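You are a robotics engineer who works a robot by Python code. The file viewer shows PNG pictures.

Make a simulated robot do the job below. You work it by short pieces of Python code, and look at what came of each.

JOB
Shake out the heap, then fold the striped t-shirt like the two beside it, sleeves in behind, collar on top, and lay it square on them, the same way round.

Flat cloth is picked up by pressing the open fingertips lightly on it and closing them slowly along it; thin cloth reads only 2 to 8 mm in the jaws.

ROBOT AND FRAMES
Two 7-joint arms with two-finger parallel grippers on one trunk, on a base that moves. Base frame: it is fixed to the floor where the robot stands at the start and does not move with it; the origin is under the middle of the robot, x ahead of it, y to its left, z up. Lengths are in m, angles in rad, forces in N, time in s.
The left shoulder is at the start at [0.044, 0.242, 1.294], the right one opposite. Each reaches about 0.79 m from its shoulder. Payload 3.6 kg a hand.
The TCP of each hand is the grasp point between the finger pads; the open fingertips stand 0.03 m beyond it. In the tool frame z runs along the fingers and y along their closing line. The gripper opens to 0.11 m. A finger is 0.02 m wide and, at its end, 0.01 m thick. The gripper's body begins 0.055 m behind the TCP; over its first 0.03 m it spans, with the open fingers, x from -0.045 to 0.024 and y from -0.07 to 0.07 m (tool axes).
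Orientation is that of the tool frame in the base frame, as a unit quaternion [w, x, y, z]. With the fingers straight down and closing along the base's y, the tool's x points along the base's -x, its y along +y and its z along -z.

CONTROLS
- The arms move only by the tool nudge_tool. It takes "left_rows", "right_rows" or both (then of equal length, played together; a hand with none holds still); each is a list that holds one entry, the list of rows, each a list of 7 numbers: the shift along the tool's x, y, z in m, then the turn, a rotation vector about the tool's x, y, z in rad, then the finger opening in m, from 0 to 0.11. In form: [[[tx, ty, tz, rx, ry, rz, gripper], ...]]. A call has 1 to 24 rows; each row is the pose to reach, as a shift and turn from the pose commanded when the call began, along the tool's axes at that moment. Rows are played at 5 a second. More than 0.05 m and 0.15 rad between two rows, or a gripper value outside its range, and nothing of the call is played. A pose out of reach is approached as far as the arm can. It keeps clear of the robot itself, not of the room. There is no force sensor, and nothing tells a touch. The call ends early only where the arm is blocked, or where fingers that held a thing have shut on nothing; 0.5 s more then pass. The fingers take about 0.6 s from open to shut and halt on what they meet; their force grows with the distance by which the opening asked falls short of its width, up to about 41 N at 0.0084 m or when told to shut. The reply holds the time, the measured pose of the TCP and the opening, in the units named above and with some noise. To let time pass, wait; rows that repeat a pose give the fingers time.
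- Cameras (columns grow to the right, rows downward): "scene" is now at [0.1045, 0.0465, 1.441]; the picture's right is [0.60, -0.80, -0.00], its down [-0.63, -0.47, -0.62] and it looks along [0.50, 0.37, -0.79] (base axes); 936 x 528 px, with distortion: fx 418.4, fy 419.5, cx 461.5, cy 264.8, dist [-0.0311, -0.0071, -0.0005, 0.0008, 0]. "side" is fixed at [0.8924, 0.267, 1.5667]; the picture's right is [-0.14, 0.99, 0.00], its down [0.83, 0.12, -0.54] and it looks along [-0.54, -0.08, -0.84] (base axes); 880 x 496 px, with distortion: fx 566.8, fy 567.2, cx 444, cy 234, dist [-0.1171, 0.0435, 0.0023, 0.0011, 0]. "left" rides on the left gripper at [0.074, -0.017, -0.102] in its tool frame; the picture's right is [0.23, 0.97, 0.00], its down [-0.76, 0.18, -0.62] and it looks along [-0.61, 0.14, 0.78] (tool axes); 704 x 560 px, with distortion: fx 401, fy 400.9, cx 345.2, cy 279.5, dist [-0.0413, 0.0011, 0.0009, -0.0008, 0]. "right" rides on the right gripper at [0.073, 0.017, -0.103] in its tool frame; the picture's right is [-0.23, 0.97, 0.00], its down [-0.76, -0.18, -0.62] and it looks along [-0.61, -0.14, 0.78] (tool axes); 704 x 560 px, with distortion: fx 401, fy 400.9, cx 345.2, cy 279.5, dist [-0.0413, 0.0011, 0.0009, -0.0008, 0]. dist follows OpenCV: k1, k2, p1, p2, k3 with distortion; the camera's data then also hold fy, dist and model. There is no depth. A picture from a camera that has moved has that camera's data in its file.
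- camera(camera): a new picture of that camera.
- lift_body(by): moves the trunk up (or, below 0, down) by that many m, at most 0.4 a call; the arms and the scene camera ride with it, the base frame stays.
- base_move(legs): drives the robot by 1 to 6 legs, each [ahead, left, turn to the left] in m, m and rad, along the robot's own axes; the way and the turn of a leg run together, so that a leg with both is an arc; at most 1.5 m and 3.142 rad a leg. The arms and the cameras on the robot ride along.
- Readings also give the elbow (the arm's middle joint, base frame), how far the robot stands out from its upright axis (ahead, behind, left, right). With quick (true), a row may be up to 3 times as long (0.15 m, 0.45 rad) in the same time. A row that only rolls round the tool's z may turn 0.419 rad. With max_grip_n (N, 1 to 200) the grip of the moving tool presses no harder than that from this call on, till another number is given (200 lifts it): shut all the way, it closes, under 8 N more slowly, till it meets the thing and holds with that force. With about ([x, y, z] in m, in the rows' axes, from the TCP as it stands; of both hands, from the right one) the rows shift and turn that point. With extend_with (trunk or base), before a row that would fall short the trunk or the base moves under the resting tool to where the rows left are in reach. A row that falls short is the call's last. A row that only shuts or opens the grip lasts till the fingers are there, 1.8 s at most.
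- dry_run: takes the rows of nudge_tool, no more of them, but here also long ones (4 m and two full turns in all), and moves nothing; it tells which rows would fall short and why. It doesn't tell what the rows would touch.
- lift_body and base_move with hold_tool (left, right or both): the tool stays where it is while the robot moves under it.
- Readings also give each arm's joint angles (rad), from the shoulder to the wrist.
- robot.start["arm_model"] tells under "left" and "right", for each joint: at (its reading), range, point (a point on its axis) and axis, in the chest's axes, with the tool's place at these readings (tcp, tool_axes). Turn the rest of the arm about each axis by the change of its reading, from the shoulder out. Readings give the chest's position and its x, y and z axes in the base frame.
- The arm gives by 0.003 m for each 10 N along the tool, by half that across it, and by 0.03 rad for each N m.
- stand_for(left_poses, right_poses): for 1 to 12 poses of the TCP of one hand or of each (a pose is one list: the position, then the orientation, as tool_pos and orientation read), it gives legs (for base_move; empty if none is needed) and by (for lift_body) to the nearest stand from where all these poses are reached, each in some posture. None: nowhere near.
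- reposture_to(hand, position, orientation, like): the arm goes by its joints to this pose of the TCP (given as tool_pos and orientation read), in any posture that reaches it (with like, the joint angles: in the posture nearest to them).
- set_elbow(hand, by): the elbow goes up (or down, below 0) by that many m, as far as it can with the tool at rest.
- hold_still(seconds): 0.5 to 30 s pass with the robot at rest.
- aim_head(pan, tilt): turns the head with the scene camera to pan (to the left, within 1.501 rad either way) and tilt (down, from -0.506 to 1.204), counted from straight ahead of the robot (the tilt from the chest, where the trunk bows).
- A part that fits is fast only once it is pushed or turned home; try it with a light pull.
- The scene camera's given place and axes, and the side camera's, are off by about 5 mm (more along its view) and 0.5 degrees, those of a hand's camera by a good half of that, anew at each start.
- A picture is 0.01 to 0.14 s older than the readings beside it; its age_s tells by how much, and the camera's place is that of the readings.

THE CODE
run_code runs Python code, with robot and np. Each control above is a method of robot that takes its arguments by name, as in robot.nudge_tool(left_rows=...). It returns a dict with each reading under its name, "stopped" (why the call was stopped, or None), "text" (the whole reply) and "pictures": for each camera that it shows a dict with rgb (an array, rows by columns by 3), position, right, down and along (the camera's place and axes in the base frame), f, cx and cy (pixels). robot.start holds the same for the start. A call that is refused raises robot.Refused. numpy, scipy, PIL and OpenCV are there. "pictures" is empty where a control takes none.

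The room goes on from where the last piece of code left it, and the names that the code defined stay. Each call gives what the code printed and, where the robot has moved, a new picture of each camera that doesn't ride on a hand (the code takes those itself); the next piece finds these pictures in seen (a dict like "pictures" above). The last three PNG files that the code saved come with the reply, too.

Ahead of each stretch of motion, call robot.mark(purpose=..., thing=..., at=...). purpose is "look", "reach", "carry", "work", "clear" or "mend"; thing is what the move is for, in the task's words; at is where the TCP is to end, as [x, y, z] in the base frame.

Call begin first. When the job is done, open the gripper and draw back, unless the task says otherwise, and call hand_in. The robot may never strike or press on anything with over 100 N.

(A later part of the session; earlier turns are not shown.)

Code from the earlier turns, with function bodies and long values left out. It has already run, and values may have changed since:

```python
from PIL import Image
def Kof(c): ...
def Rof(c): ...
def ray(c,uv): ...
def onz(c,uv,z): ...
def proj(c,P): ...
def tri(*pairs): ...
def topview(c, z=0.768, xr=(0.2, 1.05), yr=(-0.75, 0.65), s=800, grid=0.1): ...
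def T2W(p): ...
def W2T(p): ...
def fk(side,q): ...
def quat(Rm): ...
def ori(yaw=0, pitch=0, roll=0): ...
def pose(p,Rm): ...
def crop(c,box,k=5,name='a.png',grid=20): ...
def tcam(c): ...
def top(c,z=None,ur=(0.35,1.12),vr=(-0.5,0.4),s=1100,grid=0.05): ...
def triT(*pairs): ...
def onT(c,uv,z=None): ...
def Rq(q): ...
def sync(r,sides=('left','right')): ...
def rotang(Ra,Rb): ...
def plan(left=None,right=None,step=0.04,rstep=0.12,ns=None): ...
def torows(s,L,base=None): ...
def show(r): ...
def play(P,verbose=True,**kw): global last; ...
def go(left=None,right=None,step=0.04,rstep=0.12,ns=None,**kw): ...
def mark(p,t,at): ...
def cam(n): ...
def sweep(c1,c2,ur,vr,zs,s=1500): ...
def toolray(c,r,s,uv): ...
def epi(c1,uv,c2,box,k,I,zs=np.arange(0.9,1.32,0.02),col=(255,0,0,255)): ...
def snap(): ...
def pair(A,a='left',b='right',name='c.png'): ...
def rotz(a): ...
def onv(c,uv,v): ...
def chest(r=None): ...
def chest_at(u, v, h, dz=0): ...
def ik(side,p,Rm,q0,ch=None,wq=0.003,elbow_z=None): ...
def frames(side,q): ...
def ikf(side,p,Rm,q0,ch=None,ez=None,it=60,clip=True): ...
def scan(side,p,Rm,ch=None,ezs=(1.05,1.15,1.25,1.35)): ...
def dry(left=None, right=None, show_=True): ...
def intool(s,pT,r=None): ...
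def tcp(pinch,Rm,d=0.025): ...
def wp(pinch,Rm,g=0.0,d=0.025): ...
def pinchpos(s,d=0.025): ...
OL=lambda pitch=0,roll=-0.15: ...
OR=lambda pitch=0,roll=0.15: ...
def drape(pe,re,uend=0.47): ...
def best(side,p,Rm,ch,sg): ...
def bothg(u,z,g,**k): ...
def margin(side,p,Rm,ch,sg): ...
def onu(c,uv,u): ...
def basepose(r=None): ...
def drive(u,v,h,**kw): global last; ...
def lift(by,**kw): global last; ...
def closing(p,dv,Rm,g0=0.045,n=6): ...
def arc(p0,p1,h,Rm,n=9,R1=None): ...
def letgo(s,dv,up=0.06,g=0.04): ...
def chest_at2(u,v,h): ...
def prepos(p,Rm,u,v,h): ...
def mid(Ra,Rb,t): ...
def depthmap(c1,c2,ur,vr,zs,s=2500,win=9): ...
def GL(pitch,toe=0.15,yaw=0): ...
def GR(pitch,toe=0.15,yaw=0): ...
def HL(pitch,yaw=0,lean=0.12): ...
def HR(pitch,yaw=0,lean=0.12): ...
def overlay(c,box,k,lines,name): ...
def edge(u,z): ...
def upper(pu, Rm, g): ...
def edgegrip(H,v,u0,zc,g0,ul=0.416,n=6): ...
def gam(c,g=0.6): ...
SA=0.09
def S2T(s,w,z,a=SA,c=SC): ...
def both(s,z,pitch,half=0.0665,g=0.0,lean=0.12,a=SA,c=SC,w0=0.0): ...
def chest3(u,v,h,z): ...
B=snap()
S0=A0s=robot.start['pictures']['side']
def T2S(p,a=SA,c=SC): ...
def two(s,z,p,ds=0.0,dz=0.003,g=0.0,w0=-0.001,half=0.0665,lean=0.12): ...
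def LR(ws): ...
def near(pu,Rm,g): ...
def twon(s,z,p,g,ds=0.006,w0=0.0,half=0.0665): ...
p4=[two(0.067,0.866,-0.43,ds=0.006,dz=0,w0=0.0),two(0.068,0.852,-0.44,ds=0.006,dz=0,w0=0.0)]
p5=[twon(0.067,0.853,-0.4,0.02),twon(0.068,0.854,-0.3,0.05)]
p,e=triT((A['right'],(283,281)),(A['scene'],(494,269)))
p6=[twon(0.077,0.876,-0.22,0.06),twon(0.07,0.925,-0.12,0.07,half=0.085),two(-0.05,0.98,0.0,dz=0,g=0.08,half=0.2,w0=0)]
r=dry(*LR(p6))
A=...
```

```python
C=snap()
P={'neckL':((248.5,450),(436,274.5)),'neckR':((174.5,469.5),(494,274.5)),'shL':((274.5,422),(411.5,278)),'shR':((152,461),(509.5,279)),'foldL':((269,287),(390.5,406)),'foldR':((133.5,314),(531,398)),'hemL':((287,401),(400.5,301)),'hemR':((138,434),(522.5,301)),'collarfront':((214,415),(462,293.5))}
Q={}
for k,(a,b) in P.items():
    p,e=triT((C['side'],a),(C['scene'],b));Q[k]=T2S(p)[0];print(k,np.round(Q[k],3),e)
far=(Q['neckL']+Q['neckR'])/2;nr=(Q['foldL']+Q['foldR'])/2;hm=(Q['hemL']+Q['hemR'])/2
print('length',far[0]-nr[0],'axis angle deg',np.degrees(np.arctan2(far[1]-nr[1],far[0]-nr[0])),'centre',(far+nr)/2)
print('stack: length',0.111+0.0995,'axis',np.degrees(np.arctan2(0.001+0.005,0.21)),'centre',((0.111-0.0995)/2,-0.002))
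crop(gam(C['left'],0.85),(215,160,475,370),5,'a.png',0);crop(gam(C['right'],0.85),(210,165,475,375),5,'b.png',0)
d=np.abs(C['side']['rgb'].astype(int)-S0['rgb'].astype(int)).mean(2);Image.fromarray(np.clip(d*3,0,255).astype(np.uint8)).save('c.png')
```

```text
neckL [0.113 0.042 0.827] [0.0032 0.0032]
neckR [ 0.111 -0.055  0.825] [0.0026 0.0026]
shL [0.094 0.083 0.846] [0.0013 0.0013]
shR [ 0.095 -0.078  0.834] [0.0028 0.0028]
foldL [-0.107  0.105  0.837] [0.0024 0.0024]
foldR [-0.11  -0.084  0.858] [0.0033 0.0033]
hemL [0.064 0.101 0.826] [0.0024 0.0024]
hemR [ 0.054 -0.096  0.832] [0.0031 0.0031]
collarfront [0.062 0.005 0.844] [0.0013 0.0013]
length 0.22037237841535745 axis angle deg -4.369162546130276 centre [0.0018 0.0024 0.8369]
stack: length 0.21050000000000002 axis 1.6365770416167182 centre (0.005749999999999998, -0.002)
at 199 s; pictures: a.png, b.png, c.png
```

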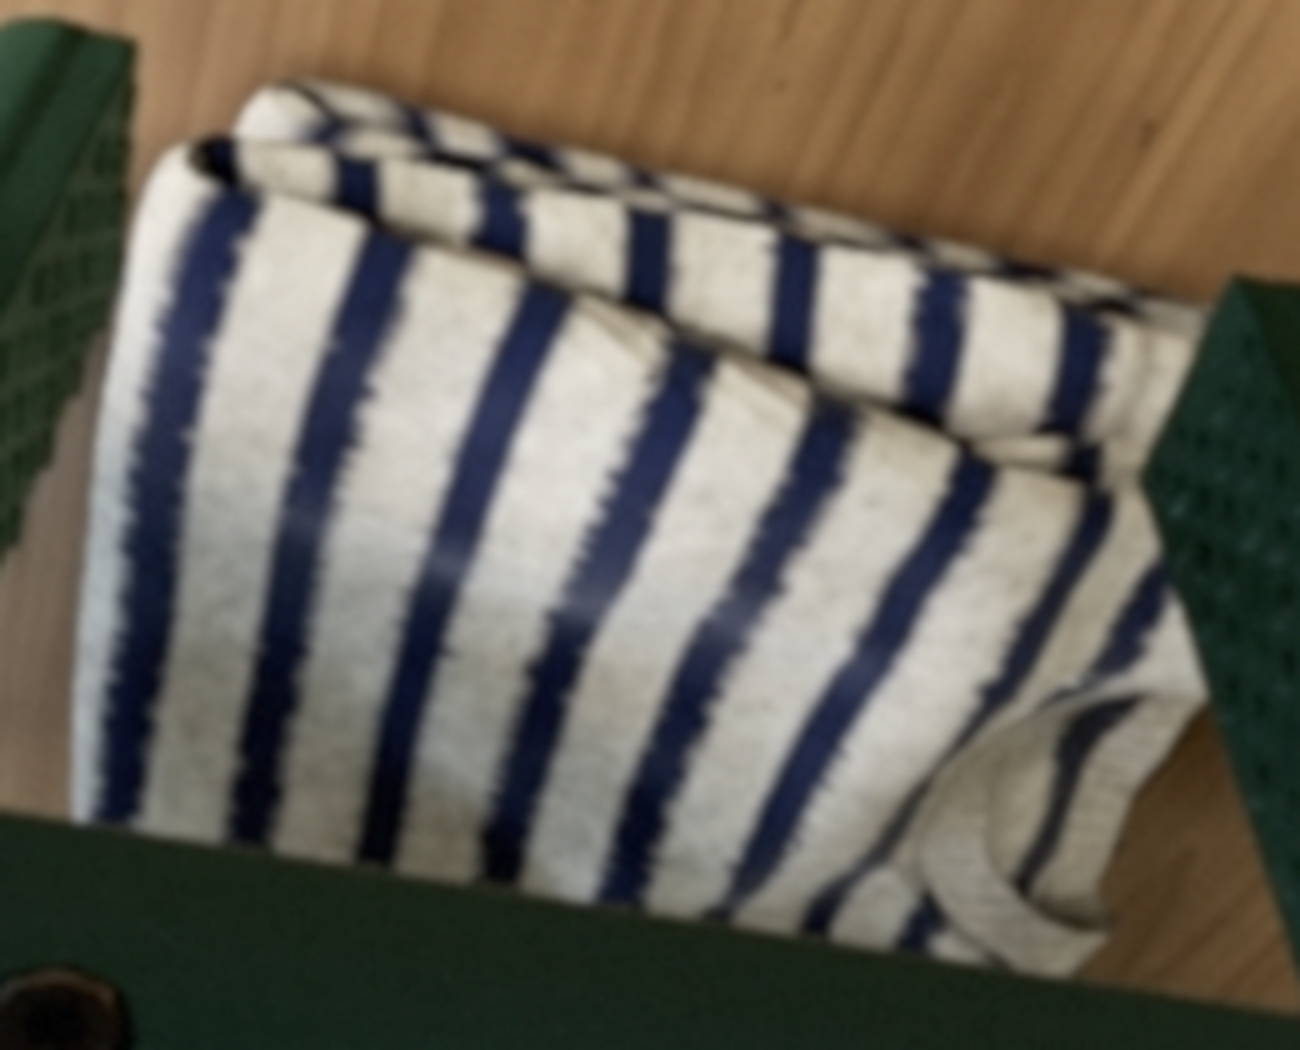

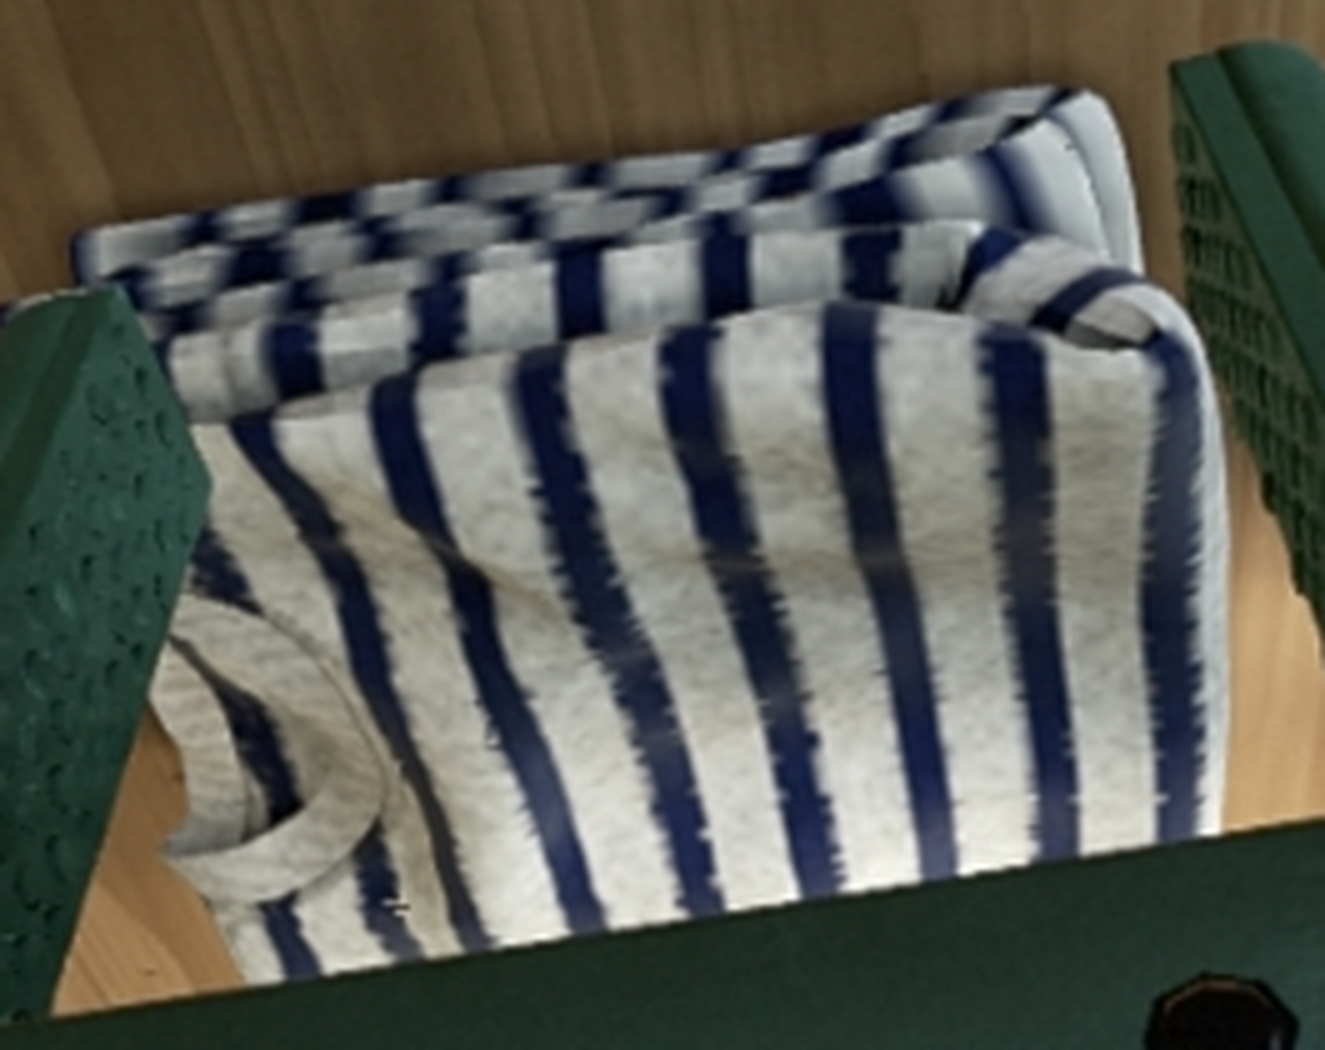

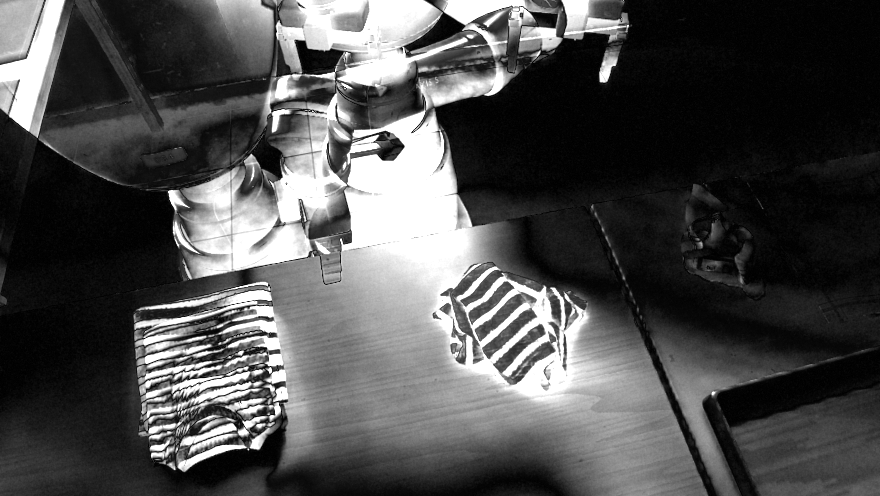

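```python
np.set_printoptions(linewidth=200)
zs=np.arange(0.815,0.885,0.002)
ur=(0.50,0.73);vr=(-0.43,-0.22)
Z,N=depthmap(C['side'],C['scene'],ur,vr,zs,2000,16)
print(Z.shape);print((Z[20::40,20::40]*1000).round().astype(int));print(N[20::40,20::40].round(1))
Z2,N2=depthmap(C['left'],C['scene'],ur,vr,zs,2000,16)
print((Z2[20::40,20::40]*1000).round().astype(int));print(N2[20::40,20::40].round(1))
Z0,N0=depthmap(S0,B['scene'],ur,vr,np.arange(0.79,0.84,0.002),2000,16)
print((Z0[20::40,20::40]*1000).round().astype(int))
```

```text
(459, 420)
[[845 843 839 819 821 821 821 841 837 861]
 [845 845 821 823 823 845 847 841 839 841]
 [869 845 847 843 825 847 841 839 841 863]
 [823 869 831 831 873 849 843 839 885 885]
 [823 855 829 829 827 827 827 867 825 871]
 [819 855 827 873 873 875 875 827 825 851]
 [817 853 825 821 843 845 819 853 827 827]
 [815 851 851 819 867 869 845 879 855 829]
 [843 847 821 819 865 839 815 881 829 859]
 [841 845 871 815 865 837 843 821 859 833]
 [841 845 845 815 839 839 843 819 827 833]]
[[0.5 0.7 0.3 0.8 0.9 0.9 0.8 0.3 0.5 0.5]
 [0.6 0.9 0.6 0.5 0.9 0.7 0.6 0.5 0.8 0.4]
 [0.4 0.8 0.8 0.2 0.6 0.7 0.5 0.8 0.8 0.4]
 [0.5 0.7 0.8 0.7 0.6 0.6 0.6 0.8 0.7 0.4]
 [0.8 0.8 0.9 0.9 0.9 0.9 0.7 0.7 0.8 0.6]
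 [0.7 0.9 0.9 0.8 0.9 0.9 0.8 0.9 0.9 0.7]
 [0.7 0.9 0.9 0.7 0.9 0.9 0.8 0.8 0.9 0.8]
 [0.7 0.9 0.9 0.7 0.9 0.9 0.9 0.8 0.9 0.7]
 [0.7 0.8 0.9 0.8 0.9 0.8 0.9 0.7 0.9 0.7]
 [0.8 0.9 1.  0.9 0.9 0.9 0.7 0.7 0.9 0.8]
 [0.8 0.9 1.  0.9 0.9 0.9 0.7 0.8 0.7 0.6]]
[[847 885 849 821 875 869 869 815 815 831]
 [825 879 867 861 875 859 849 849 815 831]
 [869 821 815 815 877 867 869 859 867 823]
 [857 829 815 855 853 871 815 863 815 823]
 [857 885 815 815 815 815 815 815 815 819]
 [859 831 815 815 815 815 817 829 823 819]
 [853 827 815 815 815 817 821 831 829 823]
 [847 829 815 815 815 815 823 833 835 825]
 [831 823 815 815 815 817 823 837 837 833]
 [831 823 817 819 817 821 827 837 839 835]
 [831 823 823 823 823 825 827 837 839 871]]
[[ 0.2  0.1  0.2  0.3  0.2 -0.1  0.3  0.3  0.3  0.3]
 [ 0.2  0.2  0.4  0.2 -0.1  0.1  0.2  0.2  0.1  0.2]
 [ 0.4  0.3  0.2  0.2  0.4  0.4  0.1  0.1  0.   0.3]
 [ 0.   0.2  0.2  0.3  0.2  0.3  0.3  0.1  0.4  0.6]
 [ 0.1  0.1  0.3  0.2  0.3  0.6  0.8  0.6  0.8  0.7]
 [ 0.   0.   0.5  0.1  0.2  0.8  0.9  0.9  0.9  0.8]
 [ 0.1  0.3  0.9  0.6  0.5  0.9  1.   0.9  0.9  0.7]
 [-0.   0.4  0.9  0.8  0.8  0.9  0.9  0.7  0.8  0.2]
 [-0.   0.4  1.   1.   0.9  0.9  0.9  0.9  0.8  0.2]
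 [ 0.3  0.7  1.   1.   1.   1.   0.9  0.9  0.8  0.1]
 [ 0.4  0.8  1.   0.9  0.9  0.9  0.9  0.9  0.7  0.2]]
[[808 808 804 804 804 804 808 808 810 808]
 [816 790 834 804 804 804 808 810 812 810]
 [818 814 812 806 804 826 838 810 814 838]
 [838 816 812 812 810 812 812 812 812 816]
 [838 818 814 814 814 814 812 812 814 790]
 [838 820 816 838 838 812 838 810 816 818]
 [822 818 818 814 838 838 838 838 816 818]
 [824 820 818 814 812 812 812 814 816 792]
 [818 818 818 816 812 812 812 814 816 818]
 [800 818 818 816 814 812 812 814 818 818]
 [818 818 818 816 814 814 814 790 794 796]]
at 199 s; pictures: none, as the robot has not moved
```

```python
from scipy.ndimage import map_coordinates,gaussian_filter1d
from scipy.signal import find_peaks
def stripes(c,w,z):
    ss=np.arange(-0.135,0.075,0.0005);P=np.array([T2W(S2T(s,w,z)) for s in ss]);q=proj(c,P)
    g=gaussian_filter1d(map_coordinates(c['rgb'][:,:,0].astype(float),[q[:,1],q[:,0]],order=1),3)
    pk,_=find_peaks(-g,prominence=25,distance=20);pk=[i for i in pk if g[i]<55]
    return ss[pk],q[pk]
for w in (0.08,0.06,0.04,0.02,0,-0.02,-0.04,-0.06,-0.075):
    a,qa=stripes(C['side'],w,0.85);b,qb=stripes(C['scene'],w,0.85)
    b_=[(s,q) for s,q in zip(b,qb) if s>-0.112]
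    o=[]
    for q1,(s2,q2) in zip(qa,b_):
        p,e=triT((C['side'],q1),(C['scene'],q2));p=T2S(p)[0];o.append('%.0f:%.0f'%(p[0]*1000,p[2]*1000))
    print(w,o)
```

```text
0.08 ['-108:845', '-82:846', '-56:847', '-31:851', '-5:852', '20:854', '44:851', '65:844']
0.06 ['-110:845', '-84:845', '-58:846', '-32:850', '-7:853', '17:855', '41:855', '62:847']
0.04 ['-95:866', '-70:867', '-45:869', '-21:870', '5:872', '32:885']
0.02 ['-96:864', '-71:863', '-45:864', '-20:865', '4:869', '47:873']
0 ['-96:865', '-70:863', '-45:867', '-22:868', '3:871', '33:892']
-0.02 ['-96:870', '-71:869', '-46:869', '-22:870', '2:872', '22:873', '50:874']
-0.04 ['-112:850', '-86:853', '-60:853', '-35:850', '-10:854', '13:848', '37:840', '59:840']
-0.06 ['-112:857', '-87:859', '-61:858', '-36:854', '-11:854', '14:850', '36:843', '60:841']
-0.075 ['-112:862', '-87:862', '-61:859', '-36:854', '-12:852', '13:850', '37:846', '59:840']
at 199 s; pictures: none, as the robot has not moved
```

Request:
hand_in()

```text
Handed in.
```

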